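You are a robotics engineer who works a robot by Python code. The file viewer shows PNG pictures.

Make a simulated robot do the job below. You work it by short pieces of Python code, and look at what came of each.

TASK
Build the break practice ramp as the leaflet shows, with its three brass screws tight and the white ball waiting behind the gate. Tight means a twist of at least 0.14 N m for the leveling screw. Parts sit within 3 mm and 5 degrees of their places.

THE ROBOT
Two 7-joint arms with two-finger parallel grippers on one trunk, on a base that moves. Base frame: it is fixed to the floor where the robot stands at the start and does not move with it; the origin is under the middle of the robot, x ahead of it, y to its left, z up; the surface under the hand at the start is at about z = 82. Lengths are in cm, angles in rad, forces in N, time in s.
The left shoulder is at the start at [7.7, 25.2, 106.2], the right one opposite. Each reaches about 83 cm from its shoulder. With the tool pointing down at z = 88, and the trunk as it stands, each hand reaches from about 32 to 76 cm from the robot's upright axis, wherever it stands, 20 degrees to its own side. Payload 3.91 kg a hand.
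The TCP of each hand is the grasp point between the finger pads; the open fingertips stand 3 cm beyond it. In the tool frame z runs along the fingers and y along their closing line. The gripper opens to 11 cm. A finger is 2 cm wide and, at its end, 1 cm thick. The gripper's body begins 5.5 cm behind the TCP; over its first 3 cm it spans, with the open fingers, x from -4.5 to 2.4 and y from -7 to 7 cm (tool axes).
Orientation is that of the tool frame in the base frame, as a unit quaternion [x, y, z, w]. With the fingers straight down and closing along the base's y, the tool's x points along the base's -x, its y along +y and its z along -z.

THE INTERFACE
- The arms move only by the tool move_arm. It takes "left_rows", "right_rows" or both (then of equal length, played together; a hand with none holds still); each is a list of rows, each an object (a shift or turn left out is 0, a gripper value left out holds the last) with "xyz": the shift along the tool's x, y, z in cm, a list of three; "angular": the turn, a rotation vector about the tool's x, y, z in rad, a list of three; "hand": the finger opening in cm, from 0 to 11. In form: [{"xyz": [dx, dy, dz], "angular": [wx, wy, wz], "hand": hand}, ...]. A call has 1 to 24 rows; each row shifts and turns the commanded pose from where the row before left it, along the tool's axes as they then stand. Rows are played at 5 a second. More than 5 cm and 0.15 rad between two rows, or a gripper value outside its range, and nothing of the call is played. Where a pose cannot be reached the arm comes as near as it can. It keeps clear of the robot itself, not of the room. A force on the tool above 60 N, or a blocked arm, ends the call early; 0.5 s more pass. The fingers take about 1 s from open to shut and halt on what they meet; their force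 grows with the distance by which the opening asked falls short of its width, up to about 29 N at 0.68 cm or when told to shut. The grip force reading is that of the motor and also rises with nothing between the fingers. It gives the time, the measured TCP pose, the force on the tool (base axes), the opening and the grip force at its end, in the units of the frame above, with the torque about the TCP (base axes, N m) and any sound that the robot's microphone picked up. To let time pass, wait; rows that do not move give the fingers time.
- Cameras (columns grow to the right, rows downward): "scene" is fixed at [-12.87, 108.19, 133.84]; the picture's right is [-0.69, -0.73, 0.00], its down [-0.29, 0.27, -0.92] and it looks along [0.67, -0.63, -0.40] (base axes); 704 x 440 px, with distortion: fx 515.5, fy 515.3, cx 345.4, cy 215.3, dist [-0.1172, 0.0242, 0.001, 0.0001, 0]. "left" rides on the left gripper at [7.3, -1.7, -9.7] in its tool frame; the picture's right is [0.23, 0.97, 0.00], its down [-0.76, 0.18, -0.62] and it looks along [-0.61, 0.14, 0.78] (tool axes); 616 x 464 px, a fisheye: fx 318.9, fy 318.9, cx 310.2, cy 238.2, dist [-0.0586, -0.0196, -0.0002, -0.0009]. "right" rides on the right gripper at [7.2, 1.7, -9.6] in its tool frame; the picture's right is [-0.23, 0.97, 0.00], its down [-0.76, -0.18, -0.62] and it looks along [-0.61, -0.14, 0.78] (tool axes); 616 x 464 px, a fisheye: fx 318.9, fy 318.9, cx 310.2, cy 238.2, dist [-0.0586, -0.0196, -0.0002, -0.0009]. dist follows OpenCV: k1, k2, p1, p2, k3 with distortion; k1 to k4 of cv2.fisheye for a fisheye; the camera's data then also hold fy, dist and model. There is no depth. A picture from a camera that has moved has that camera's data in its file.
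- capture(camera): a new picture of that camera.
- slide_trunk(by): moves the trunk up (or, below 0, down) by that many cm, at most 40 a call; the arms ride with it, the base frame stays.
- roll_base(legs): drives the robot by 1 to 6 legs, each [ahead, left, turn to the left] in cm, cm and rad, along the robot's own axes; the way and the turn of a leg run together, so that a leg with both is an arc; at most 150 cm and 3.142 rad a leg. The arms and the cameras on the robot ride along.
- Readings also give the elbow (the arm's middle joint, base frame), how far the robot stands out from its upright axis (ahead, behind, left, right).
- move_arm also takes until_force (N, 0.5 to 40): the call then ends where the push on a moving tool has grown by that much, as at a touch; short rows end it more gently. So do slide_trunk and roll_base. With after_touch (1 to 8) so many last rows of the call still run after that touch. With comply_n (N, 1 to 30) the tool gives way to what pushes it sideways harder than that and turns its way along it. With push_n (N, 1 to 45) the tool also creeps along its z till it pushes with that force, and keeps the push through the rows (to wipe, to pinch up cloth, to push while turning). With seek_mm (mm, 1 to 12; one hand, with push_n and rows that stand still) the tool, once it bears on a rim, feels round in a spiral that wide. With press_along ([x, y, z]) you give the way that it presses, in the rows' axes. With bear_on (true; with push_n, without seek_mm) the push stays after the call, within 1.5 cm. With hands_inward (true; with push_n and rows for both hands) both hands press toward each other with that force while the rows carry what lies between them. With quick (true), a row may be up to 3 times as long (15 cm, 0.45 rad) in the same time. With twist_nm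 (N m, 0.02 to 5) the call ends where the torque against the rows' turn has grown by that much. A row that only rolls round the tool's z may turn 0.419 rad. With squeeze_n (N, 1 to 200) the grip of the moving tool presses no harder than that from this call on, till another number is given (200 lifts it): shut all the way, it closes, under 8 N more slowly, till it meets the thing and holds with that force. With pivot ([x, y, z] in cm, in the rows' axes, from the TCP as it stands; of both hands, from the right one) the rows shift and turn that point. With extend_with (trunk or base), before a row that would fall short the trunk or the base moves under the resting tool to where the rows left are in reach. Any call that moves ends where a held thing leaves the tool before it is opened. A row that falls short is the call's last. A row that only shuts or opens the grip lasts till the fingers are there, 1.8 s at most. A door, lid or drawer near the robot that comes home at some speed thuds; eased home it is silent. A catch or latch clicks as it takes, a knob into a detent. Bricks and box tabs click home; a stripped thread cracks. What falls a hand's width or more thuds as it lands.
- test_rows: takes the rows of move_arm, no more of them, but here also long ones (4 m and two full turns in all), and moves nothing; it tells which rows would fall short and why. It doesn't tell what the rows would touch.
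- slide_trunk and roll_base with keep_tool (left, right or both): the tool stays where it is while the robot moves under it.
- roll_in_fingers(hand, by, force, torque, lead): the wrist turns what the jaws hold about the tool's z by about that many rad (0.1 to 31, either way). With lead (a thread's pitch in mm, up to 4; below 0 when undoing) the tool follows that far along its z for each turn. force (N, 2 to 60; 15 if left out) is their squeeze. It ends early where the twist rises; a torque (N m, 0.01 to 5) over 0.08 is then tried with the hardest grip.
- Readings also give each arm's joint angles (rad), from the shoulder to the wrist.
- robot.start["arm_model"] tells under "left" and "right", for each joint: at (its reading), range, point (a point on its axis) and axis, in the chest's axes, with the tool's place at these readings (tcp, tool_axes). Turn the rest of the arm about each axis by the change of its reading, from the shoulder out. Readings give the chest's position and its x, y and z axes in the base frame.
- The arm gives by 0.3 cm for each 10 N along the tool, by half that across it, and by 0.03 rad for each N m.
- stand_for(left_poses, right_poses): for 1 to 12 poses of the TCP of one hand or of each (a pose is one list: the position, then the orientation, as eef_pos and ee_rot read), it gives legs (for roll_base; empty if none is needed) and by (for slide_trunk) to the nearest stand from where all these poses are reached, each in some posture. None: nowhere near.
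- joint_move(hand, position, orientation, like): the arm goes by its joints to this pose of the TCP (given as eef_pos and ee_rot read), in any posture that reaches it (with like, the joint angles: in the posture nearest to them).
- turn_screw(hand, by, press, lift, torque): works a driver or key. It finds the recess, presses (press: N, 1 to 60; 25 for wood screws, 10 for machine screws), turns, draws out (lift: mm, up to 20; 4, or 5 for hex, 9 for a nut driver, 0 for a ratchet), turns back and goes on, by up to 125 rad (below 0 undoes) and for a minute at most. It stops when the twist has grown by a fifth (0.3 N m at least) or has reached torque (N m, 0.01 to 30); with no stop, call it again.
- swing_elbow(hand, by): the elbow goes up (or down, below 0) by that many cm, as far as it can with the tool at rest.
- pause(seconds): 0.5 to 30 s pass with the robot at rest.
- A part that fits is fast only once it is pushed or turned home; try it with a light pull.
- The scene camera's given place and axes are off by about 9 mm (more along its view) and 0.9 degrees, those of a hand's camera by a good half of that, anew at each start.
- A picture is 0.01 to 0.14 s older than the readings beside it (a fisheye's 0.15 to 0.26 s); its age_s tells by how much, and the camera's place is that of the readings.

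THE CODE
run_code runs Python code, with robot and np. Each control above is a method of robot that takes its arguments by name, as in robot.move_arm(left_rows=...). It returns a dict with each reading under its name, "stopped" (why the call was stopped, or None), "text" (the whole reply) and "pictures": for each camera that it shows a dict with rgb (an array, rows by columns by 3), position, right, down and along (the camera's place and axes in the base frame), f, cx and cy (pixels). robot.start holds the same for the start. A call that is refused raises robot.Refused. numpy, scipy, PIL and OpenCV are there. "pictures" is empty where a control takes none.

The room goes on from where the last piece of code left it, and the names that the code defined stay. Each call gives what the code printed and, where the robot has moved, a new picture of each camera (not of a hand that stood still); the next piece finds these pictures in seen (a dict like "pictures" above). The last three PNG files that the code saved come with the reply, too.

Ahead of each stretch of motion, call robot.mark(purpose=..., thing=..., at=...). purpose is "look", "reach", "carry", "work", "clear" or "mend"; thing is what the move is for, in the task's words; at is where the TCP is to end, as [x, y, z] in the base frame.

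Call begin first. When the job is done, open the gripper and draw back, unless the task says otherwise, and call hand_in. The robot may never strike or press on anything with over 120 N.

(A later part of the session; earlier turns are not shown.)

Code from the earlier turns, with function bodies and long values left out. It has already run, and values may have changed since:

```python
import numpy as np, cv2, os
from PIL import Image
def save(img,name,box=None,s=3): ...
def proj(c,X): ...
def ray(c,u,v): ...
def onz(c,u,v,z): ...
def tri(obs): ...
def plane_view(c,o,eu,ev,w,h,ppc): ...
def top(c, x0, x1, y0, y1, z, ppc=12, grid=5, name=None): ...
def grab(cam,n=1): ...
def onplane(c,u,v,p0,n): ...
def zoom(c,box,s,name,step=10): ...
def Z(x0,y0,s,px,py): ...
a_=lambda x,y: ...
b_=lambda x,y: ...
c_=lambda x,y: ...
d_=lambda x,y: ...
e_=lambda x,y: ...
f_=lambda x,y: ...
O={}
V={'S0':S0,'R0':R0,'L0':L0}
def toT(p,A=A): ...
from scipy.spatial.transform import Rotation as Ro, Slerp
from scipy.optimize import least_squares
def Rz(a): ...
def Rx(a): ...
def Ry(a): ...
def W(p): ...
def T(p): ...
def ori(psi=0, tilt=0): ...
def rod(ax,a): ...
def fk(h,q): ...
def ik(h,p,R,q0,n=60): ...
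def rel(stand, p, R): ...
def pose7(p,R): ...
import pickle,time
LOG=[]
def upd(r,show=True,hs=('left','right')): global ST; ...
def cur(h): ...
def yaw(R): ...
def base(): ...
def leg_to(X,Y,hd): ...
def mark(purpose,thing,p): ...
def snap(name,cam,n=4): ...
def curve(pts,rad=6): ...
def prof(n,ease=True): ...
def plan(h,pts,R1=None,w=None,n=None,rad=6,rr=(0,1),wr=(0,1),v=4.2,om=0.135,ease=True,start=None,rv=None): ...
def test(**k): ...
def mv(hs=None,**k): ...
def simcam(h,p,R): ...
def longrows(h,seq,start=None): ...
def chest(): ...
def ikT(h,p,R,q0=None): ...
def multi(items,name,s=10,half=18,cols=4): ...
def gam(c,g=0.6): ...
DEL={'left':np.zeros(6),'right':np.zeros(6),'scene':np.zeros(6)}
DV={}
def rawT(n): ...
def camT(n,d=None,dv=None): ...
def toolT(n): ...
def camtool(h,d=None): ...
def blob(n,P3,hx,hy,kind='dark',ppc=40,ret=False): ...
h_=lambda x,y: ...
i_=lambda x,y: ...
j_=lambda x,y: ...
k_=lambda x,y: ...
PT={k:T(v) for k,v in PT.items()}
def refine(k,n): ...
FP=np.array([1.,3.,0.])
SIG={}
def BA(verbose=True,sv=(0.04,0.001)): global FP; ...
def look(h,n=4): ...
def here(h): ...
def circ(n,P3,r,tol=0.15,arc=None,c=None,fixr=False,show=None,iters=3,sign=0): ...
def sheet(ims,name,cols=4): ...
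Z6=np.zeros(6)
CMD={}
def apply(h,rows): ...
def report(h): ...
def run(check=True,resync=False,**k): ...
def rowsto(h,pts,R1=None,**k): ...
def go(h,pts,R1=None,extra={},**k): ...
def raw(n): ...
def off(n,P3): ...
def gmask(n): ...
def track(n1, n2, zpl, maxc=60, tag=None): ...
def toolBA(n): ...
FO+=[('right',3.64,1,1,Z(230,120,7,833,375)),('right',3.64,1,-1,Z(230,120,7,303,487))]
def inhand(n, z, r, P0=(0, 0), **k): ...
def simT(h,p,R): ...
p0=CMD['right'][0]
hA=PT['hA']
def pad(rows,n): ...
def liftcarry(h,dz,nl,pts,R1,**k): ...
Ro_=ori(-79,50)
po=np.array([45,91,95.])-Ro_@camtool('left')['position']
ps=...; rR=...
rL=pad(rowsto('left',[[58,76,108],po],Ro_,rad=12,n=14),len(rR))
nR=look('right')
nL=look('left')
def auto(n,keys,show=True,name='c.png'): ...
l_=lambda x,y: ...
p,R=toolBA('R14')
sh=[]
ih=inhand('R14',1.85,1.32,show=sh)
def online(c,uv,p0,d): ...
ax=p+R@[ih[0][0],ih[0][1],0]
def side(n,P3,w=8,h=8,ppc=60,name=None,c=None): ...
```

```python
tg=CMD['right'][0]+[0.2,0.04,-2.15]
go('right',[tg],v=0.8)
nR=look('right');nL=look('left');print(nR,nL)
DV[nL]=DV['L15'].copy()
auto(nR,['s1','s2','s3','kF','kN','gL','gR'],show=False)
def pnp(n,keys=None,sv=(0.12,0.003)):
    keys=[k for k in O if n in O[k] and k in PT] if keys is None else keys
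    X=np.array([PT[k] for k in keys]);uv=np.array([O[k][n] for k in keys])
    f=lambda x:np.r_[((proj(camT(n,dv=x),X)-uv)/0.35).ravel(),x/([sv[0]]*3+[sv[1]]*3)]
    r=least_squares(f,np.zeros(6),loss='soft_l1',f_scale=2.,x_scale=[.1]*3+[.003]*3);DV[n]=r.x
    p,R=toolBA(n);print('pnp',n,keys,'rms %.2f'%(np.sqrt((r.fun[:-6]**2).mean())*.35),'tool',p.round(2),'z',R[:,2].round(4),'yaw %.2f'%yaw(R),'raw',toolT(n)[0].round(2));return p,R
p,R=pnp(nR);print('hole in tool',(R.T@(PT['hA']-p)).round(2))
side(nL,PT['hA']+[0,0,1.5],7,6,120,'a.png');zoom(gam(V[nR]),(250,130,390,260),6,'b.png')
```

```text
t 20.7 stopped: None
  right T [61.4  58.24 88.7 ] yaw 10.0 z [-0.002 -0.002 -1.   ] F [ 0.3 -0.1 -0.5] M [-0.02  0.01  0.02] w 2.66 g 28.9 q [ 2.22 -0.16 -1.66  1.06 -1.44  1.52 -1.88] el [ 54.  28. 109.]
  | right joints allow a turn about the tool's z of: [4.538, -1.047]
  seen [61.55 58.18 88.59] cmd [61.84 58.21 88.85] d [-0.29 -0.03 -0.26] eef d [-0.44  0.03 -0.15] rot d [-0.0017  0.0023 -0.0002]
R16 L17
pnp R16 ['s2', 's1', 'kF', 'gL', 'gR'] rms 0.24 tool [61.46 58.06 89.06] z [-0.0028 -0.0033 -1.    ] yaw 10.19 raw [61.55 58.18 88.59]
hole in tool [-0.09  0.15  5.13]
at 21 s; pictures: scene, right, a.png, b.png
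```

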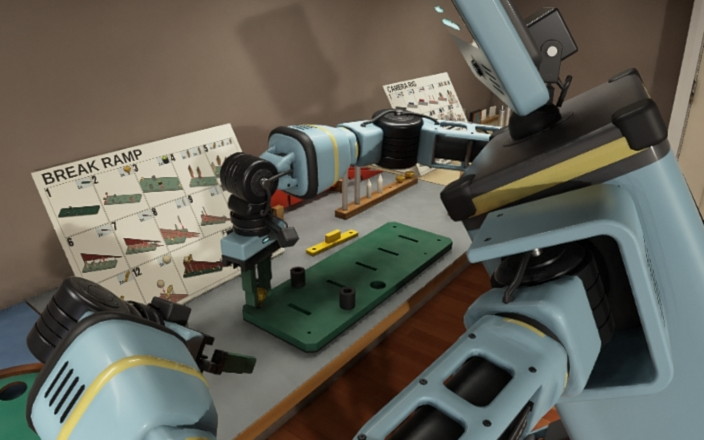

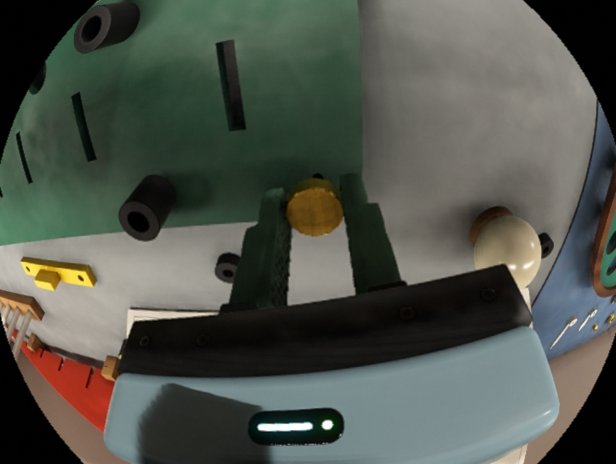

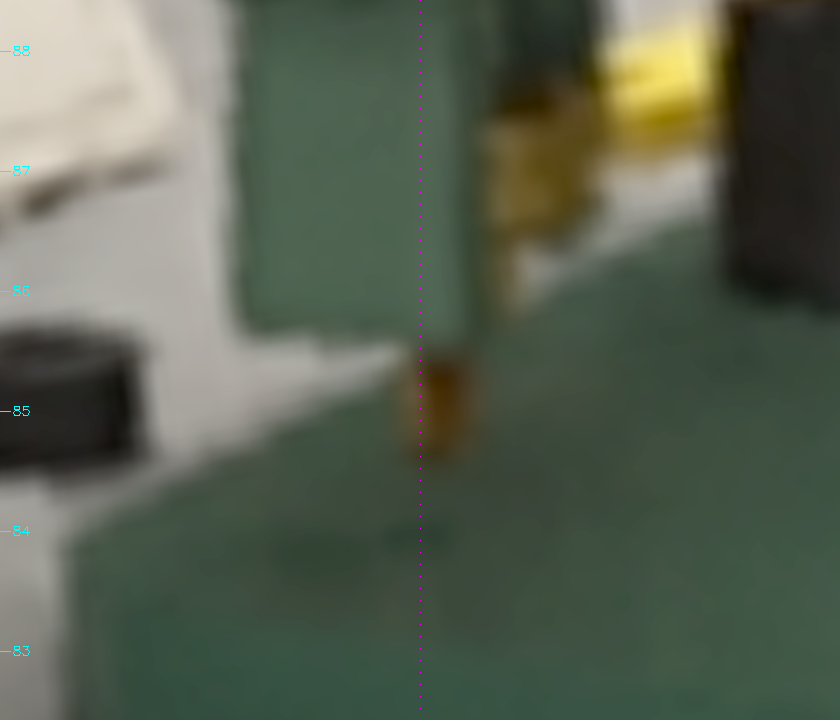

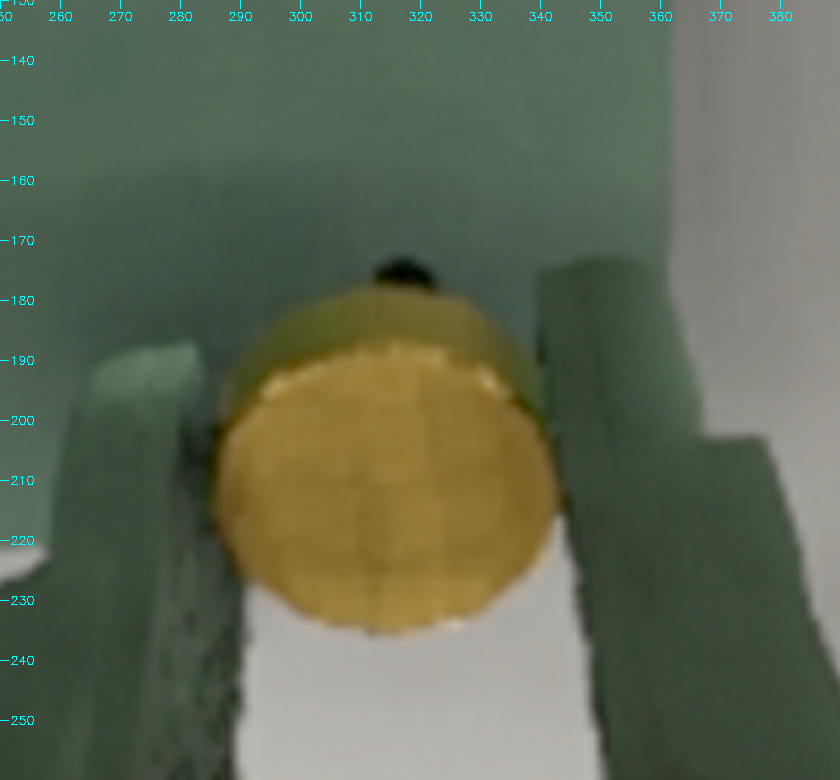

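```python
r=robot.capture(camera='right');print(r['text'],r['pictures']['right']['age_s'],V['R16']['age_s'])
time.sleep(1.0)
n=look('right');print(robot.capture(camera='right').get('time'))
auto(n,['s1','s2','kF','gL','gR'],show=False);p,R=pnp(n);print((R.T@(PT['hA']-p)).round(2))
upd(robot.pause(seconds=0.5),hs=['right'])
n=look('right')
auto(n,['s1','s2','kF','gL','gR'],show=False);p,R=pnp(n);print((R.T@(PT['hA']-p)).round(2))
print(LOG[-1])
```

```text
taken 0.183 0.183
None
pnp R18 ['s2', 's1', 'kF', 'gL', 'gR'] rms 0.25 tool [61.45 58.06 89.06] z [-0.0028 -0.0033 -1.    ] yaw 10.19 raw [61.55 58.18 88.59]
[-0.09  0.15  5.13]
t 21.2 stopped: None
  right T [61.4  58.25 88.7 ] yaw 10.0 z [-0.004 -0.    -1.   ] F [-0.5 -0.1 -0.6] M [-0.01 -0.02 -0.03] w 2.66 g 28.3 q [ 2.22 -0.16 -1.66  1.06 -1.44  1.52 -1.88] el [ 54.  28. 109.]
pnp R19 ['s2', 's1', 'kF', 'gL', 'gR'] rms 0.15 tool [61.46 58.08 88.69] z [-0.0027 -0.0022 -1.    ] yaw 10.17 raw [61.55 58.19 88.59]
[-0.08  0.11  4.76]
time: 21.2
left_eef_pos: [36.82, 85.29, 93.69]
left_ee_rot: [0.523, 0.74, -0.244, 0.346]
left_wrist_force: [-0.1, -1.2, 0.1]
left_mean force: [0.4, 0.2, 0.47]
left_torque: [0.01, 0.02, 0.01]
left_gripper_width: 10.99
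left_grasp_force: 0.0
left_joint angles: [1.679, 1.354, -1.054, 1.777, 2.316, -1.356, -1.264]
left_elbow: [1.02, 96.72, 103.18]
right_eef_pos: [52.12, 66.69, 88.7]
right_ee_rot: [-0.161, 0.987, 0.0, -0.002]
right_wrist_force: [-0.5, -0.2, -0.6]
right_mean force: [-0.04, 0.51, -0.62]
right_torque: [-0.01, -0.02, -0.03]
right_gripper_width: 2.66
right_grasp_force: 28.3
right_joint angles: [2.22, -0.157, -1.665, 1.059, -1.44, 1.522, -1.881]
right_elbow: [49.61, 35.89, 108.99]
trunk travel left (down, up): [-32.5, 18.9]
robot x, y, heading: [6.32, 37.15, 0.37]
stands out: [58.4, 31.1, 63.9, 31.5]
chest position: [11.8, 39.35, 107.48]
chest axes: [[0.7883, 0.3086, -0.5323], [-0.3645, 0.9312, 0.0], [0.4957, 0.1941, 0.8466]]
at 21 s; pictures: scene
```

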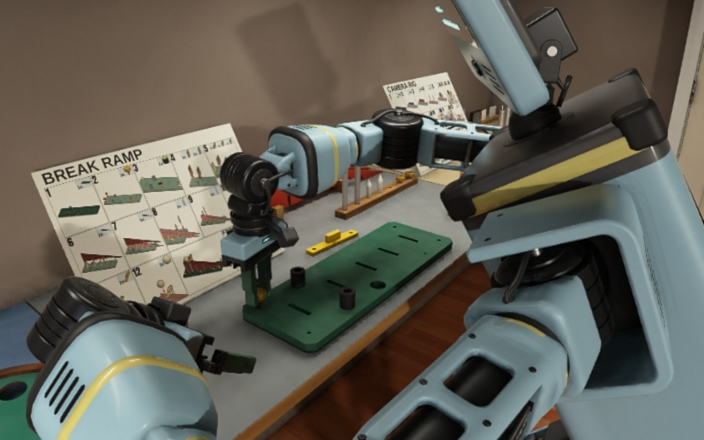

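```python
LAG={'R2','R11','R12','R14','L15','R1','L1','L2'}
for k in O:
    for n in('R16','R18'):O[k].pop(n,None)
def go(h,pts,R1=None,extra={},still=1,**k):
    rows=rowsto(h,pts,R1,**k);rows+=[{}]*min(still,24-len(rows))
    return run(**{h+'_rows':rows},**extra)
def trow(h,d):return {'xyz':[float(x) for x in CMD[h][1].T@np.array(d,float)]}
mark('work','brass screw (set into its hole)',[61.6,58.2,88.2])
rows=[trow('right',[0.10,0.16,-0.05]),trow('right',[0,0,-0.1])]+[trow('right',[0,0,-0.15])]*10
r=run(right_rows=rows,until_force=3)
print(r['text'])
nR=look('right');nL=look('left');DV[nL]=DV['L15'].copy()
auto(nR,['s1','s2','kF','gL','gR'],show=False);p,R=pnp(nR);print((R.T@(PT['hA']-p)).round(2))
side(nL,PT['hA']+[0,0,1.5],7,6,120,'a.png')
```

```text
t 23.0 stopped: stopped in row 6 (right hand): the force on the tool changed by as much as was asked; the commanded pose now lies on the row's line, as far along as the tool got
  right T [61.61 58.36 88.47] yaw 10.0 z [-0.002 -0.002 -1.   ] F [ 0.5 -0.9 -0.8] M [-0.03  0.03  0.  ] w 2.66 g 29.0 q [ 2.21 -0.17 -1.67  1.04 -1.44  1.52 -1.89] el [ 54.  28. 109.]
  | right joints allow a turn about the tool's z of: [4.887, -1.047]
  | stopped in row 6 (right hand): the force on the tool changed by as much as was asked; the commanded pose now lies on the row's line, as far along as the tool got
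  seen [61.62 58.36 88.37] cmd [61.94 58.37 87.2 ] d [-0.32 -0.02  1.17] eef d [-0.33 -0.01  1.27] rot d [-0.003   0.0014  0.0006]
time: 23.0
left_eef_pos: [36.82, 85.28, 93.69]
left_ee_rot: [0.523, 0.74, -0.244, 0.346]
left_wrist_force: [-0.3, 0.0, 0.1]
left_torque: [0.01, 0.01, 0.0]
left_gripper_width: 10.99
left_grasp_force: 0.0
left_joint angles: [1.679, 1.354, -1.054, 1.777, 2.316, -1.356, -1.264]
left_elbow: [1.02, 96.72, 103.18]
right_eef_pos: [52.31, 66.83, 88.47]
right_ee_rot: [-0.161, 0.987, -0.001, -0.001]
right_wrist_force: [0.6, -0.8, -0.8]
right_torque: [-0.03, 0.03, 0.0]
right_gripper_width: 2.66
right_grasp_force: 29.0
right_joint angles: [2.213, -0.166, -1.667, 1.044, -1.443, 1.518, -1.888]
right_elbow: [49.38, 35.96, 108.7]
right joints allow a turn about the tool's z of: [4.887, -1.047]
trunk travel left (down, up): [-32.7, 18.8]
robot x, y, heading: [6.32, 37.15, 0.37]
stands out: [58.5, 31.1, 63.9, 31.5]
chest position: [11.8, 39.34, 107.48]
chest axes: [[0.7883, 0.3087, -0.5323], [-0.3646, 0.9312, 0.0001], [0.4956, 0.194, 0.8466]]
stopped in row 6 (right hand): the force on the tool changed by as much as was asked; the commanded pose now lies on the row's line, as far along as the tool got
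pnp R20 ['s2', 's1', 'kF', 'gL', 'gR'] rms 0.14 tool [61.6  58.26 88.34] z [-0.0026 -0.0028 -1.    ] yaw 10.15 raw [61.62 58.36 88.37]
[ 0.09 -0.03  4.41]
at 23 s; pictures: scene, right, a.png
```

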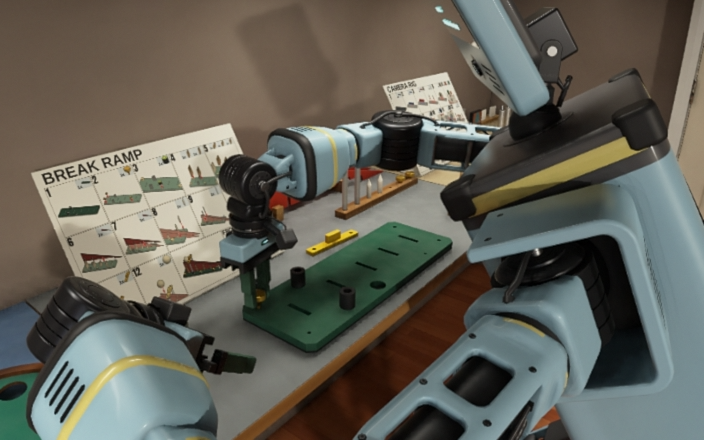

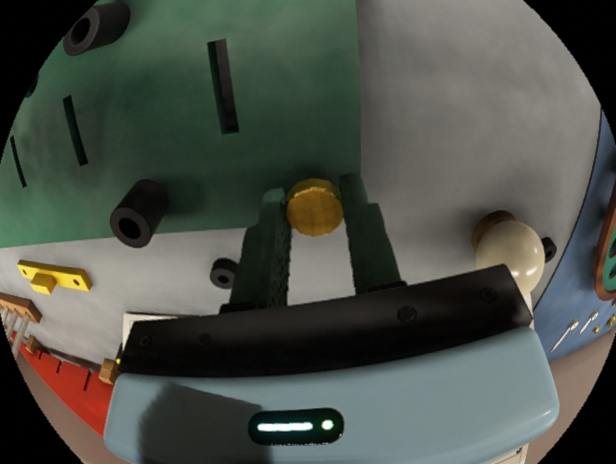

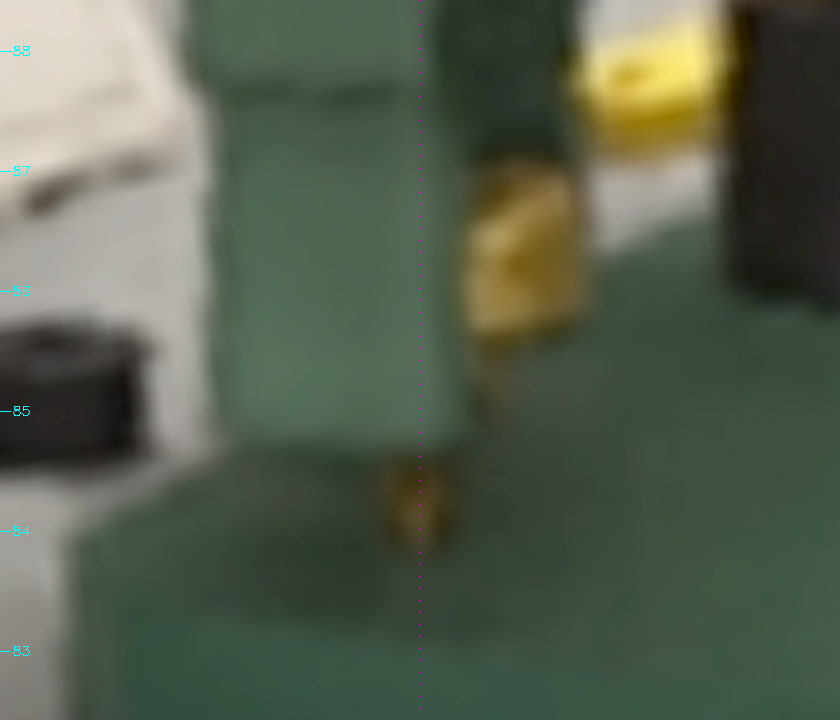

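```python
CMD['right']=(np.array([61.94,58.37,88.55]),CMD['right'][1])
mark('work','brass screw (start the thread)',[61.6,58.2,88.2])
rows=[{},{}]+[{'angular':[0,0,0.4]}]*11+[{}]
r=run(right_rows=rows,push_n=5,twist_nm=0.12)
nR=look('right');nL=look('left');DV[nL]=DV['L15'].copy()
auto(nR,['s1','s2','s3','kF','kN','hB','gL','gR'],show=True)
side(nL,PT['hA']+[0,0,1.5],7,6,120,'a.png')
```

```text
t 26.8 stopped: None
  right T [61.5  58.4  87.69] yaw 118.0 z [-0.     0.003 -1.   ] F [-1.7 -1.7  4.5] M [-0.04  0.03  0.01] w 2.66 g 29.1 q [ 2.28 -0.18 -1.8   1.05 -1.31  1.42  2.5 ] el [ 54.  29. 110.]
  | right joints allow a turn about the tool's z of: [0.524, -5.411]
  seen [61.35 58.35 87.62] cmd [61.94 58.37 88.55] d [-0.59 -0.02 -0.93] eef d [-0.44  0.03 -0.86] rot d [ 0.0037 -0.0003  0.0042]
at 27 s; pictures: scene, right, c.png, a.png
```

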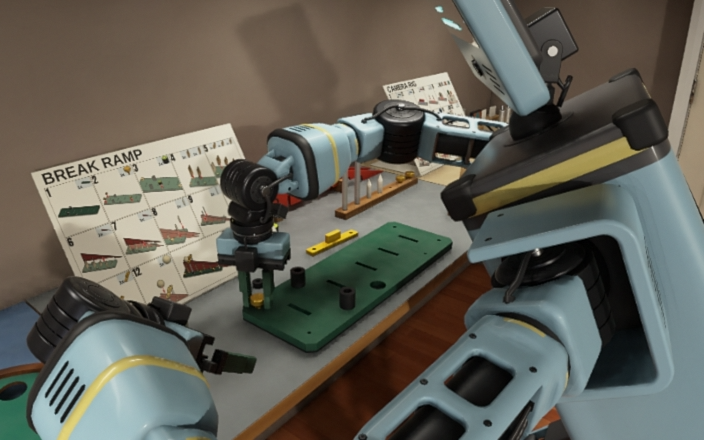

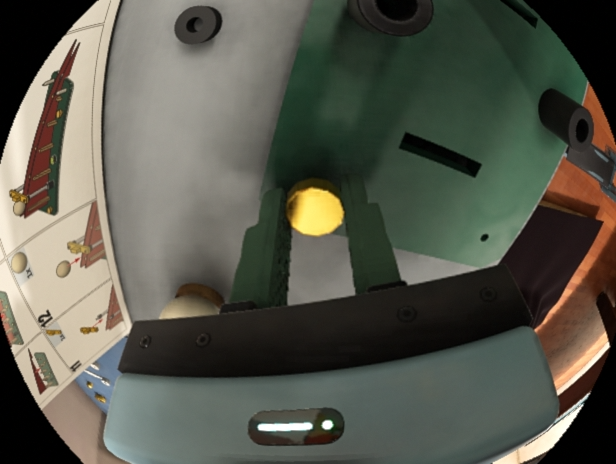

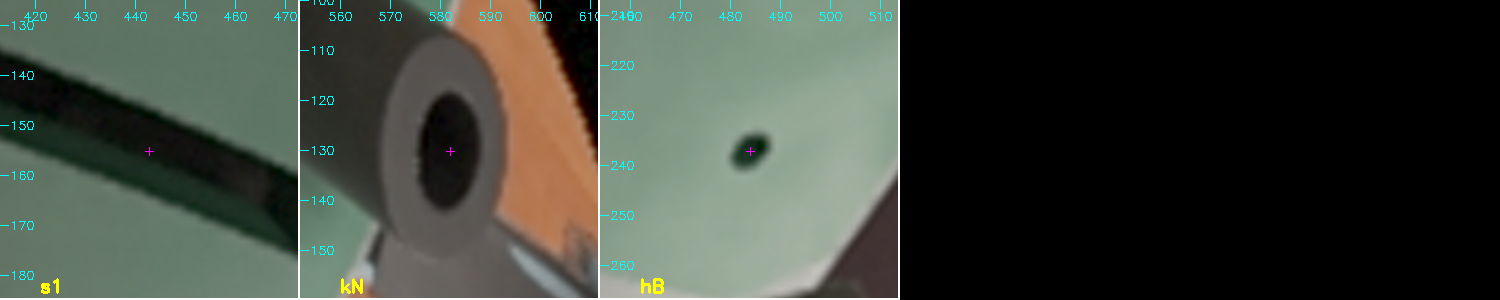

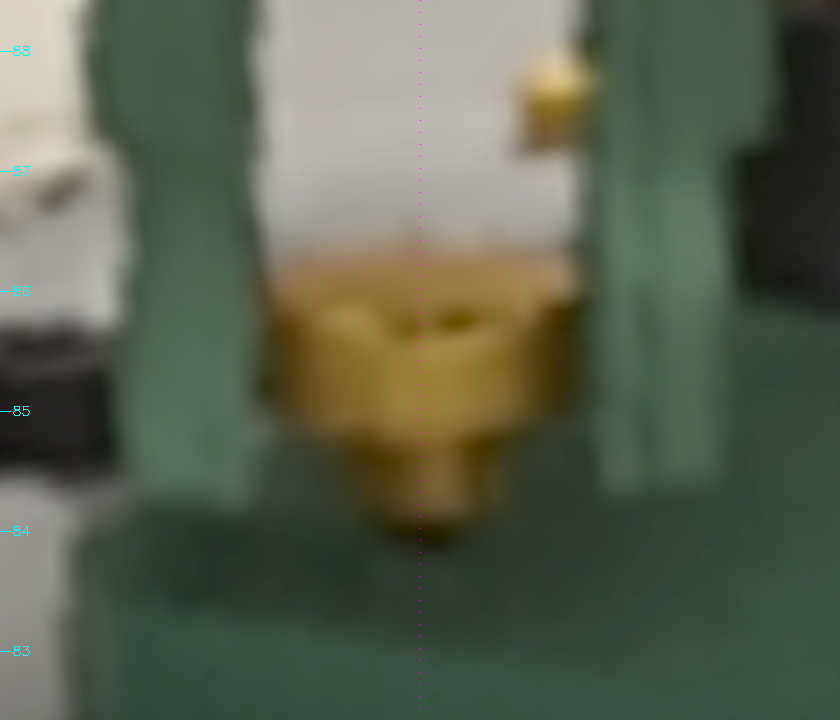

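```python
RA=nR
mark('work','brass screw (tighten)',[61.6,58.2,87.3])
r=upd(robot.roll_in_fingers(hand='right',by=31,force=15,torque=0.2,lead=0.8),hs=['right'])
nR=look('right');nL=look('left');DV[nL]=DV['L15'].copy()
side(nL,PT['hA']+[0,0,1.5],7,6,120,'a.png')
```

```text
t 91.7 stopped: None
  right T [61.47 58.29 87.67] yaw 108.2 z [ 0.    -0.006 -1.   ] F [0.1 0.1 0.2] M [-0.02  0.01 -0.03] w 4.18 g 0.1 q [ 2.13 -0.16 -1.56  1.05 -1.58  1.58  2.69] el [ 55.  28. 107.]
  | fingers rolled: 19.024
  | strokes: 7
at 92 s; pictures: scene, right, a.png
```

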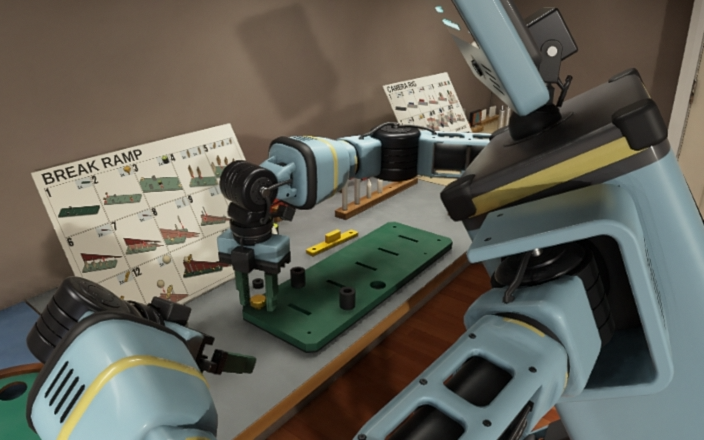

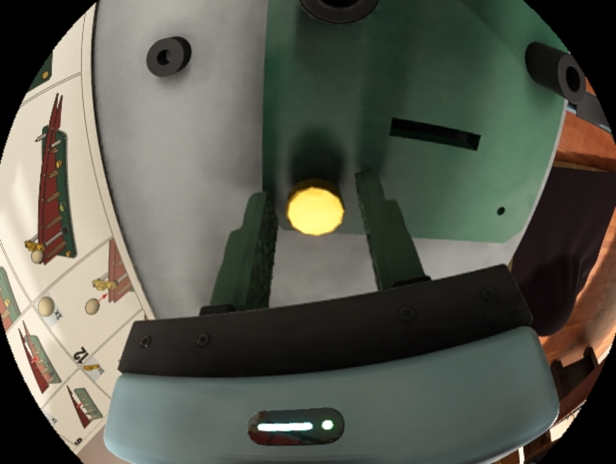

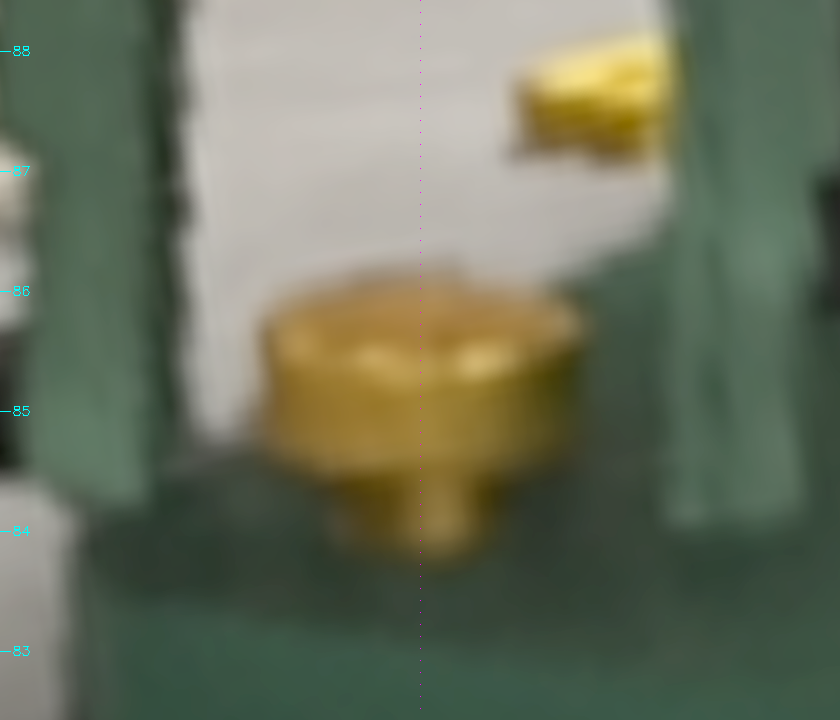

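```python
print(LOG[-1][-500:]);print({k:v for k,v in r.items() if not k.startswith(('left','right','pictures','text','chest'))})
r=upd(robot.roll_in_fingers(hand='right',by=12,force=15,torque=0.2,lead=0.8),hs=['right'])
nR=look('right');nL=look('left');DV[nL]=DV['L15'].copy()
side(nL,PT['hA']+[0,0,1.5],7,6,120,'a.png')
```

```text
n force: [0.0, 0.0, 0.02]
right_torque: [-0.02, 0.01, -0.03]
right_gripper_width: 4.18
right_grasp_force: 0.1
right_joint angles: [2.131, -0.164, -1.564, 1.049, -1.576, 1.583, 2.693]
right_elbow: [49.87, 36.2, 106.66]
trunk travel left (down, up): [-32.7, 18.8]
robot x, y, heading: [6.32, 37.15, 0.37]
stands out: [59.4, 31.1, 63.9, 31.5]
chest position: [11.8, 39.34, 107.48]
chest axes: [[0.7883, 0.3086, -0.5322], [-0.3645, 0.9312, 0.0], [0.4956, 0.194, 0.8466]]
fingers rolled: 19.024
strokes: 7
{'stopped': None, 'time': 91.7, 'trunk travel left (down, up)': [-32.7, 18.8], 'robot x, y, heading': [6.32, 37.15, 0.37], 'stands out': [59.4, 31.1, 63.9, 31.5], 'fingers rolled': 19.024, 'strokes': 7}
t 113.1 stopped: the twist at the wrist rose to the torque asked for
  right T [61.5  58.3  87.49] yaw -147.5 z [ 0.004  0.001 -1.   ] F [ 0.6 -0.2 -0.4] M [ 0.01 -0.01  0.  ] w 4.19 g 0.0 q [ 2.12 -0.16 -1.56  1.06 -1.59  1.58  0.87] el [ 55.  28. 106.]
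  | fingers rolled: 2.234
  | strokes: 3
  | stopped: the twist at the wrist rose to the torque asked for
at 113 s; pictures: scene, right, a.png
```

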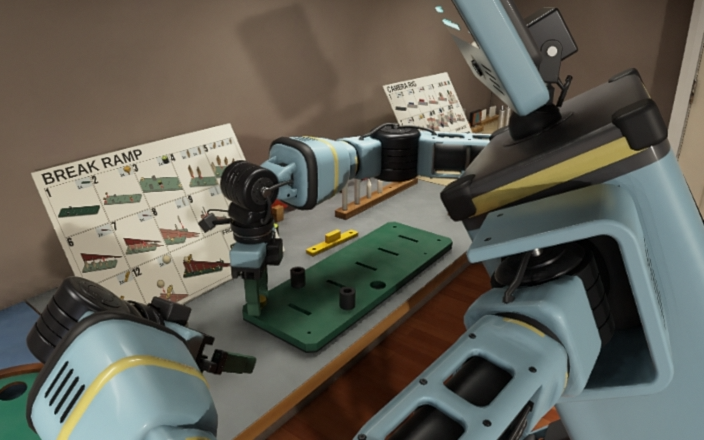

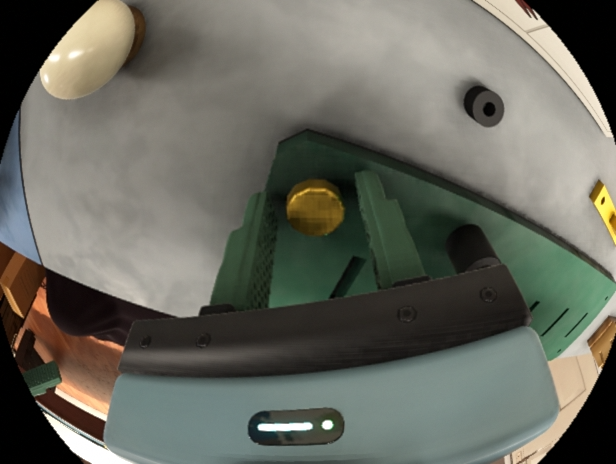

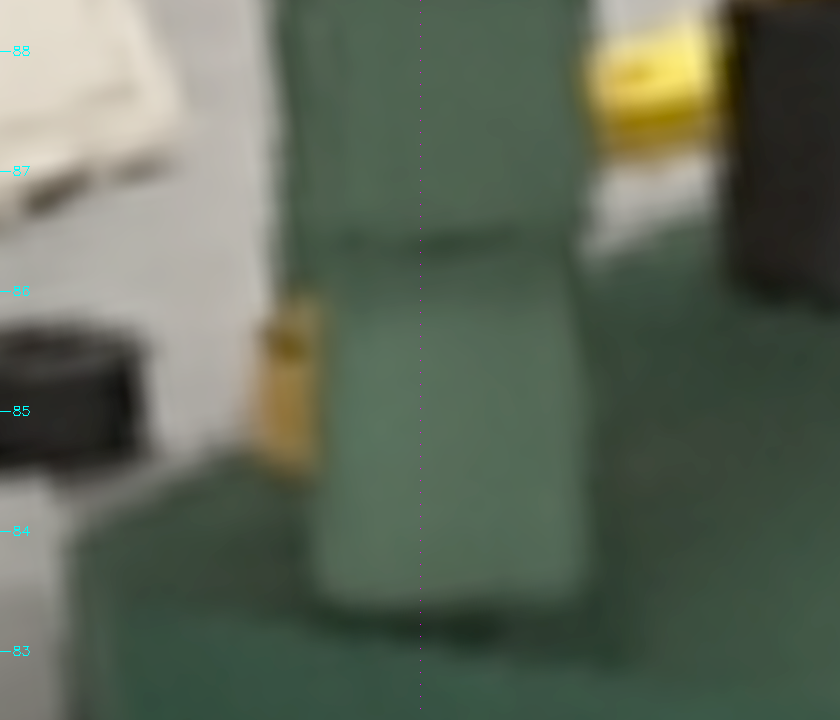

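```python
print(list(V),RA,nR)
def resync(h,vertical=True):
    p,R=here(h);p2,R2=cur(h)
    Rm=Ro.from_matrix([R,R2]).mean().as_matrix()
    CMD[h]=((p+p2)/2,ori(yaw(Rm)) if vertical else Rm)
RB=nR
resync('right');p0=CMD['right'][0]
def via(h,purpose,thing,pts,R1=None,at=None,**k):
    mark(purpose,thing,pts[-1] if at is None else at);return go(h,pts,R1,**k)
sc=PT['sc2'].copy()
via('right','reach','brass screw',[p0+[0,0,9],[64,4,96],[sc[0],sc[1],94],[sc[0],sc[1],89.8]],ori(-45),rad=[6,10,4],v=4.9,om=.148,rr=(.05,.85),w=4.0,at=[sc[0],sc[1],87.1])
n=look('right');sh=[]
o=circ(n,[sc[0],sc[1],85.35],1.32,c=raw(n),show=sh);print(n,o,off(n,o[0]));sheet(sh,'b.png',1)
```

```text
['S0', 'R0', 'L0', 'R1', 'L1', 'R2', 'L2', 'R2b', '_', 'R11', 'R12', 'R13', 'R14', 'L15', 'R16', 'L17', 'R18', 'R19', 'R20', 'L21', 'R22', 'L23', 'R24', 'L25', 'R26', 'L27'] R22 R26
t 117.5 stopped: None
  right T [ 78.83 -12.36  90.09] yaw -44.7 z [ 0.006 -0.001 -1.   ] F [ 0.4 -0.3 -0.6] M [ 0.02  0.03 -0.05] w 3.98 g 0.0 q [ 2.07  1.12 -1.36  0.96 -1.68  1.68 -2.31] el [ 48. -11. 106.]
  | right joints allow a turn about the tool's z of: [5.236, -0.698]
  seen [ 78.84 -12.39  89.89] cmd [ 78.3  -12.27  89.8 ] d [ 0.53 -0.12  0.09] eef d [ 0.53 -0.09  0.29] rot d [-0.0014 -0.0048  0.0049]
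R28 (array([ 78.11284943, -11.98167584,  85.35      ]), np.float64(1.279452982313946), np.float64(0.033967351400713164), (np.float64(306.51775470136585), np.float64(170.9748199653663))) [-0.72394015  0.40956848 -4.5383951 ]
at 117 s; pictures: scene, right, b.png
```

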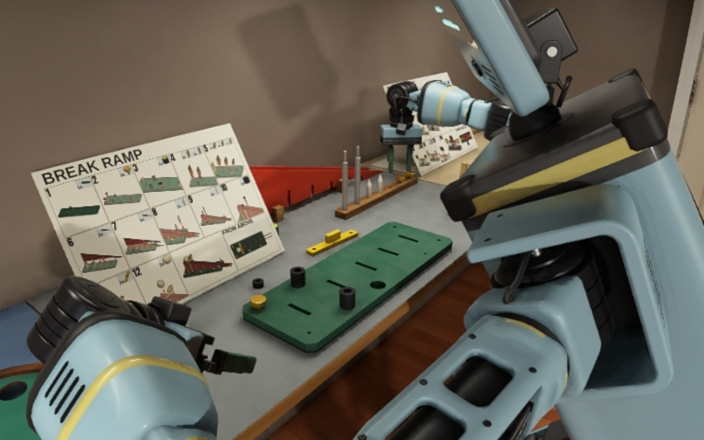

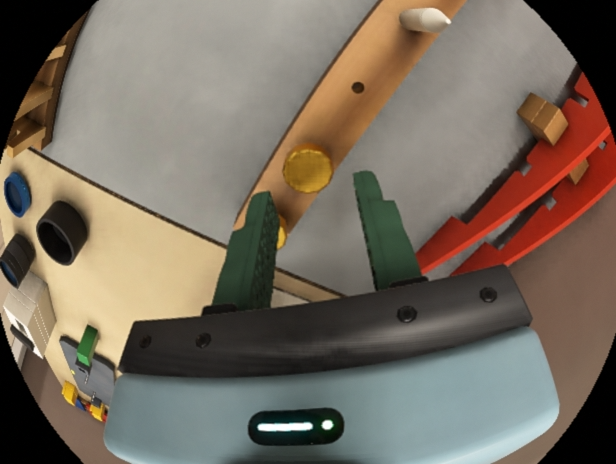

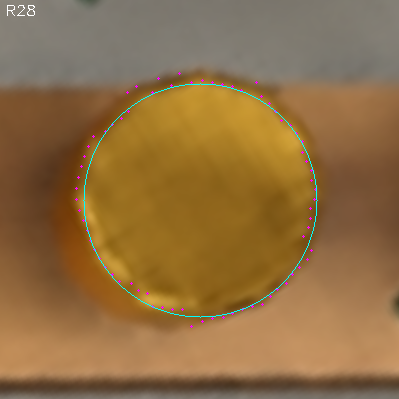

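```python
auto('R22',['s1','kN','hB'],show=False);auto('R24',['s1','kN','hB'],show=False)
sh=[]
for n_ in('R22','R24','R26','R14','R19'):
    c=camT(n_);P3=blob(n_,PT['col1']+[0,0,0.3],0.6,0.6,ret=True)[0] if False else PT['col1']+[0,0,0.3]
    uv={'R22':(197,23),'R24':(164,56),'R26':(489,109),'R14':(231,257),'R19':(226,271)}[n_]
    P3=onz(c,*uv,83.1);o=circ(n_,P3,0.4,0.1,show=sh);O['col1'][n_]=o[3];print(n_,o[:3])
sheet(sh,'a.png',5)
for n_ in('S0','R0'):SIG[('col1',n_)]=1.5
SIG['col1']=0.6
multi([(V['R28'],450,22),(V['R28'],358,88),(V['R28'],531,93),(V['R28'],567,123),(V['R28'],518,110),(V['R28'],553,147),(V['R11'],*O['f2']['R11']),(V['R11'],*O['f4']['R11'])],'b.png')
```

```text
R22 (array([69.21056131, 50.91518319, 83.1       ]), np.float64(0.4389115341428125), np.float64(0.005111512393091627))
R24 (array([69.44442057, 51.28624509, 83.1       ]), np.float64(0.43605542575632533), np.float64(0.004904423040337086))
R26 (array([69.547861  , 51.03001853, 83.1       ]), np.float64(0.4273779045985916), np.float64(0.005117182411115778))
R14 (array([69.40710442, 51.1307351 , 83.1       ]), np.float64(0.42025744118301617), np.float64(0.014780265637691303))
R19 (array([68.64677297, 51.26029363, 83.1       ]), np.float64(0.44559251892654617), np.float64(0.033545800253207))
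at 117 s; pictures: a.png, b.png
```

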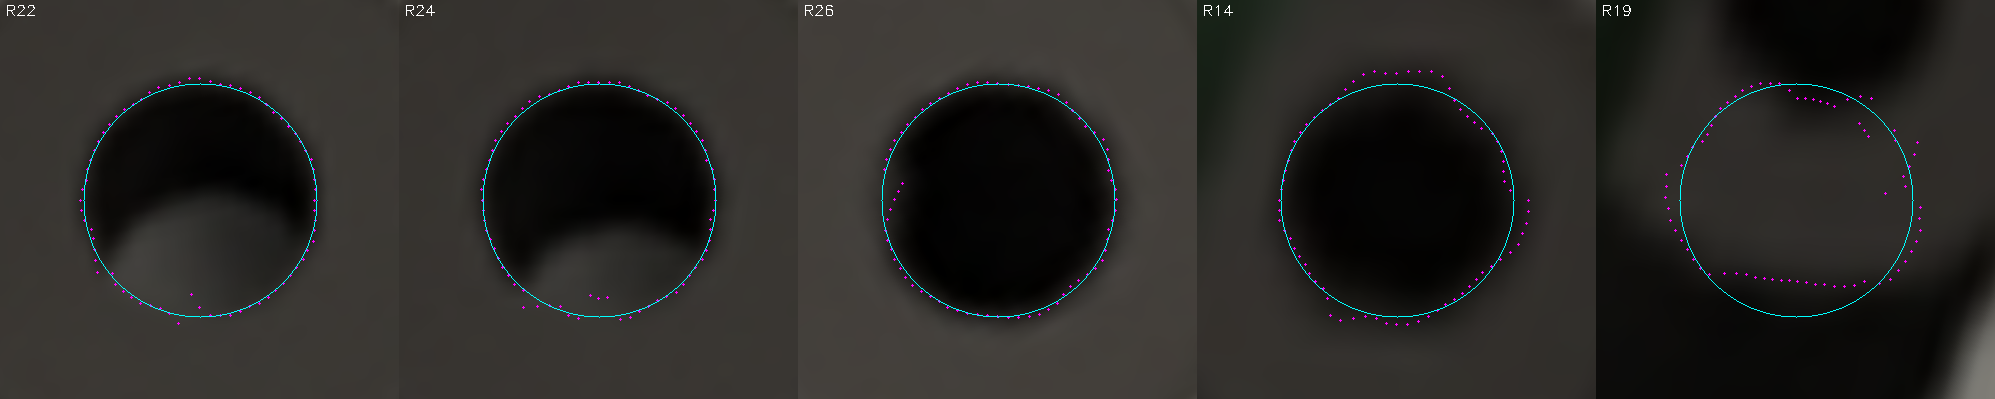

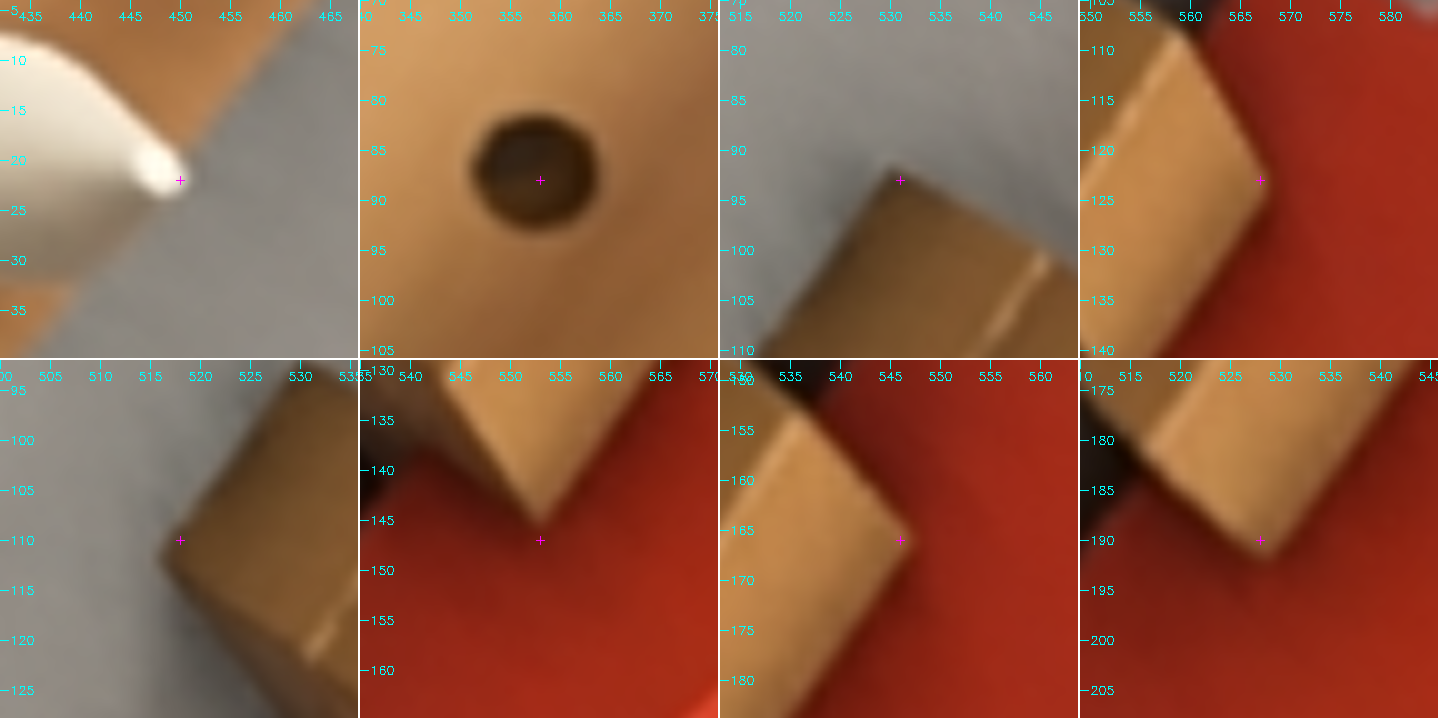

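```python
O['col1'].pop('R19');O['pin2']['R28']=(447.8,21);O['f2']['R28']=(567,123);O['f4']['R28']=(553,143.7);O['sc2']['R28']=circ('R28',[78.11,-11.98,85.35],1.34,c=raw('R28'))[3];SIG[('sc2','R28')]=0.6
def BA(verbose=True,sv=(0.1,0.0025),pk=None):
    global FP
    keys=[k for k in O if len(O[k])>=2];alln=sorted({n for k in keys for n in O[k]});names=[n for n in alln if n[0]!='S']
    by={n:[(i,O[k][n],SIG.get((k,n),SIG.get(k,0.4))) for i,k in enumerate(keys) if n in O[k]] for n in alln}
    by={n:(np.array([a for a,b,s in v]),np.array([b for a,b,s in v]),np.array([s for a,b,s in v])) for n,v in by.items()}
    x=np.r_[DEL['left'],DEL['right'],DEL['scene'],FP,np.concatenate([DV.get(n,Z6) for n in names]),np.concatenate([PT[k] for k in keys])]
    N=len(x);iX=21+6*len(names);iD={'left':0,'right':6,'scene':12};iV={n:21+6*i for i,n in enumerate(names)}
    pl_=[i for i,k in enumerate(keys) if k in('hA','hB','hC','pF','pN','s1','s2','s3','s4','s5','vh')]
    def fres(x):
        cs={h:camtool(h,x[iD[h]:iD[h]+6]) for h in('left','right')};fp=x[18:21]
        return np.array([proj(cs[h],[sx*fp[0],sy*(w/2+fp[2]),fp[1]])[0]-uv for h,w,sx,sy,uv in FO]).ravel()/0.8
    for it in range(6):
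        Js=[];rs=[];dd={};X=x[iX:].reshape(-1,3)
        for n,(ix,uv,s) in by.items():
            h=V[n].get('cam','scene');d=x[iD[h]:iD[h]+6];dv=x[iV[n]:iV[n]+6] if n in iV else Z6
            c=camT(n,d,dv);q=proj(c,X[ix]);e=q-uv;dd[n]=(ix,e);J=np.zeros((len(ix),2,N))
            for j in range(6):
                g=(proj(camT(n,d+np.eye(6)[j]*1e-5,dv),X[ix])-q)/1e-5;J[:,:,iD[h]+j]=g
                if n in iV:J[:,:,iV[n]+j]=g
            for j in range(3):
                g=(proj(c,X[ix]+np.eye(3)[j]*1e-4)-q)/1e-4;J[np.arange(len(ix)),:,iX+3*ix+j]=g
            w=1/s/np.sqrt(1+(np.linalg.norm(e,axis=1)/s/2.5)**2)
            Js.append((J*w[:,None,None]).reshape(-1,N));rs.append((e*w[:,None]).ravel())
        e=fres(x);J=np.zeros((len(e),N))
        for j in list(range(12))+[18,19,20]:
            y=x.copy();y[j]+=1e-5;J[:,j]=(fres(y)-e)/1e-5
        Js.append(J);rs.append(e)
        sg=np.r_[[.35,.35,.6]+[.006]*3,[.35,.35,.6]+[.006]*3,[.7]*3+[.012]*3,[.2,.1,.15],np.concatenate([[sv[0]*(2 if n in LAG else 1)]*3+[sv[1]]*3 for n in names])]
        m=np.zeros(iX);m[18:21]=[1,3,0];Js.append(np.eye(iX,N)/sg[:,None]);rs.append((x[:iX]-m)/sg)
        J=np.zeros((len(pl_),N));J[:,iX+3*np.array(pl_)+2]=(np.eye(len(pl_))-1/len(pl_))/0.02;Js.append(J);rs.append(J@x)
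        J=np.vstack(Js);r=np.concatenate(rs);Hs=J.T@J+np.eye(N)*1e-3;x=x-np.linalg.solve(Hs,J.T@r)
    for h in iD:DEL[h]=x[iD[h]:iD[h]+6]
    FP=x[18:21]
    for n in names:DV[n]=x[iV[n]:iV[n]+6]
    for k,p in zip(keys,x[iX:].reshape(-1,3)):PT[k]=p
    sd=np.sqrt(np.diag(np.linalg.inv(Hs)))
    if verbose:
        for h in iD:print(h,DEL[h].round(4),'sd',sd[iD[h]:iD[h]+6].round(3))
        print('finger',FP.round(2))
        for n,(ix,e) in dd.items():print(n,len(ix),'rms %.2f'%np.sqrt((e**2).mean()),{keys[i]:x.round(1).tolist() for i,x in zip(ix,e) if np.abs(x).max()>1},DV.get(n,Z6).round(3))
        for k,s in zip(keys,sd[iX:].reshape(-1,3)):
            if (pk is None and k[0]!='f') or (pk and k in pk):print(k,PT[k].round(2),s.round(2))
BA()
p,R=toolBA('R28');print(p,R[:,2],yaw(R),PT['sc2']-p)
```

```text
left [-0.06    0.5248 -0.4767 -0.0014  0.0096 -0.0037] sd [0.047 0.073 0.101 0.003 0.002 0.002]
right [-0.1429 -0.2083 -1.2793 -0.0062 -0.0024  0.0028] sd [0.033 0.069 0.101 0.002 0.002 0.001]
scene [ 7.317e-01 -2.557e-01  8.492e-01 -1.000e-04 -6.200e-03 -8.000e-03] sd [0.235 0.267 0.26  0.002 0.002 0.003]
finger [0.98 3.03 0.11]
L0 10 rms 0.13 {} [ 0.039  0.014 -0.019  0.     0.001  0.001]
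L1 8 rms 0.36 {} [ 0.159 -0.056  0.033  0.     0.001  0.   ]
L15 5 rms 0.15 {} [ 0.1   -0.066 -0.051 -0.     0.001  0.   ]
R0 27 rms 0.30 {'pin1': [-0.2, -1.1], 'pin2': [0.0, -1.6]} [ 0.038  0.082  0.01  -0.003  0.001  0.001]
R1 20 rms 0.31 {'vial': [-1.2, -0.5]} [ 0.177  0.02  -0.011  0.     0.    -0.001]
R11 10 rms 0.11 {} [ 0.159 -0.123  0.014  0.    -0.001  0.001]
R12 10 rms 0.14 {} [-0.08  -0.055  0.037  0.001 -0.     0.   ]
R14 9 rms 0.18 {} [-0.002  0.042 -0.146 -0.001 -0.001  0.003]
R19 5 rms 0.09 {} [-0.029 -0.005 -0.099  0.    -0.    -0.001]
R2 1 rms 0.01 {} [-0.103 -0.077 -0.017  0.    -0.    -0.   ]
R20 5 rms 0.05 {} [-0.022 -0.03   0.033  0.     0.001  0.   ]
R22 4 rms 2.12 {'hB': [2.5, -0.3], 'kN': [0.6, -2.0], 'col1': [-1.5, 4.8]} [-0.158 -0.104 -0.06  -0.     0.001 -0.005]
R24 3 rms 0.52 {'hB': [-1.1, -0.0]} [ 0.047 -0.076 -0.03   0.002 -0.002  0.001]
R26 1 rms 0.20 {} [-0.104 -0.017  0.064 -0.    -0.001 -0.001]
R28 4 rms 0.32 {} [ 0.027  0.13  -0.122 -0.001  0.     0.001]
R2b 14 rms 0.11 {} [-0.088 -0.081  0.099  0.001 -0.     0.   ]
S0 26 rms 0.34 {'vial': [-1.8, -0.2], 'pin2': [-0.1, 1.1]} [0. 0. 0. 0. 0. 0.]
hA [61.45 58.3  83.99] [0.06 0.05 0.12]
hB [49.88 58.17 84.01] [0.06 0.06 0.11]
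hC [49.52 22.64 84.  ] [0.06 0.07 0.12]
pF [62.01 15.27 83.99] [0.07 0.07 0.12]
pN [50.4  15.15 83.99] [0.07 0.08 0.12]
s5 [56.15 18.72 83.99] [0.07 0.07 0.12]
s4 [56.05 26.73 84.  ] [0.06 0.06 0.12]
s3 [55.96 34.71 84.  ] [0.06 0.06 0.12]
s2 [55.86 43.73 84.  ] [0.05 0.05 0.12]
s1 [55.8  54.22 83.98] [0.05 0.04 0.11]
vh [49.94 39.18 84.  ] [0.06 0.06 0.12]
kF [61.56 48.3  87.01] [0.06 0.05 0.12]
kN [49.99 48.21 87.09] [0.05 0.05 0.12]
gL [70.45 33.93 82.87] [0.08 0.07 0.13]
gR [69.38 22.4  82.9 ] [0.07 0.08 0.13]
col1 [69.54 51.1  82.97] [0.08 0.06 0.15]
vial [83.4  33.5  84.69] [0.23 0.15 0.25]
sc1 [78.16 -6.91 85.26] [0.07 0.08 0.16]
sc2 [ 78.21 -12.12  85.29] [0.08 0.1  0.17]
sc3 [ 78.35 -17.39  85.19] [0.18 0.15 0.21]
pin1 [78.05  3.51 88.95] [0.08 0.07 0.17]
pin2 [78.15 -1.68 88.78] [0.08 0.06 0.16]
rib3n [51.35 -5.08 89.72] [0.15 0.13 0.26]
rib3f [57.04 -4.95 89.69] [0.11 0.09 0.16]
rib1n [51.45 -8.51 94.77] [0.16 0.14 0.26]
rib2n [ 51.45 -15.5   92.17] [0.17 0.19 0.29]
rib4n [ 51.42 -19.08  87.6 ] [0.18 0.22 0.32]
rib2f [ 57.09 -15.47  92.03] [0.12 0.12 0.17]
rib4f [ 57.17 -19.01  87.56] [0.12 0.14 0.19]
[ 78.88214544 -12.4017843   90.0716543 ] [ 0.0057834  -0.00168682 -0.99998185] -44.723472375514724 [-0.67240057  0.28636047 -4.78284833]
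at 117 s; pictures: none, as the robot has not moved
```

```python
for k in O:
    for n_ in('R22','R24','R26'):O[k].pop(n_,None) if (n_=='R22' or k!='col1') else None
BA(False)
print(DEL['right'].round(4),PT['hA'].round(2))
def blend(h,g=0.4):
    p,R=here(h);p2,R2=cur(h);Rm=Ro.from_matrix([R,R2]).mean().as_matrix();Rc=CMD[h][1]
    CMD[h]=((p+p2)/2,Ro.from_rotvec(g*Ro.from_matrix(Rm@Rc.T).as_rotvec()).as_matrix()@Rc)
blend('right',0.5)
p,R=toolBA('R28');d=PT['sc2']-p;print(d)
tg=CMD['right'][0]+d+[0,0,1.7]
go('right',[[tg[0],tg[1],tg[2]+1.6],tg],ori(-45),v=0.9,rad=0.8,w=3.6)
n=look('right');sh=[];print(n,inhand(n,1.7,1.33,show=sh));sheet(sh,'b.png',1)
zoom(V[n],(230,120,410,270),6,'a.png')
```

```text
[-0.1424 -0.1987 -1.1602 -0.0056 -0.0023  0.004 ] [61.57 58.28 83.87]
[-0.62121417  0.2165102  -4.90230805]
t 118.7 stopped: None
  right T [ 77.9  -11.86  86.89] yaw -44.7 z [ 0.006 -0.001 -1.   ] F [ 0.5 -0.3  1.9] M [-0.08  0.01 -0.01] w 3.6 g 0.1 q [ 2.    1.15 -1.36  1.03 -1.66  1.61 -2.26] el [ 47. -12. 105.]
  | right joints allow a turn about the tool's z of: [5.236, -0.698]
  seen [ 77.97 -11.84  86.81] cmd [ 78.21 -12.16  86.79] d [-0.24  0.32  0.02] eef d [-0.31  0.29  0.1 ] rot d [-0.002  -0.0034  0.004 ]
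R29 (array([-0.12247323,  0.11225952,  1.7       ]), np.float64(1.517276829965008), np.float64(0.0370120716983513))
at 119 s; pictures: scene, right, b.png, a.png
```

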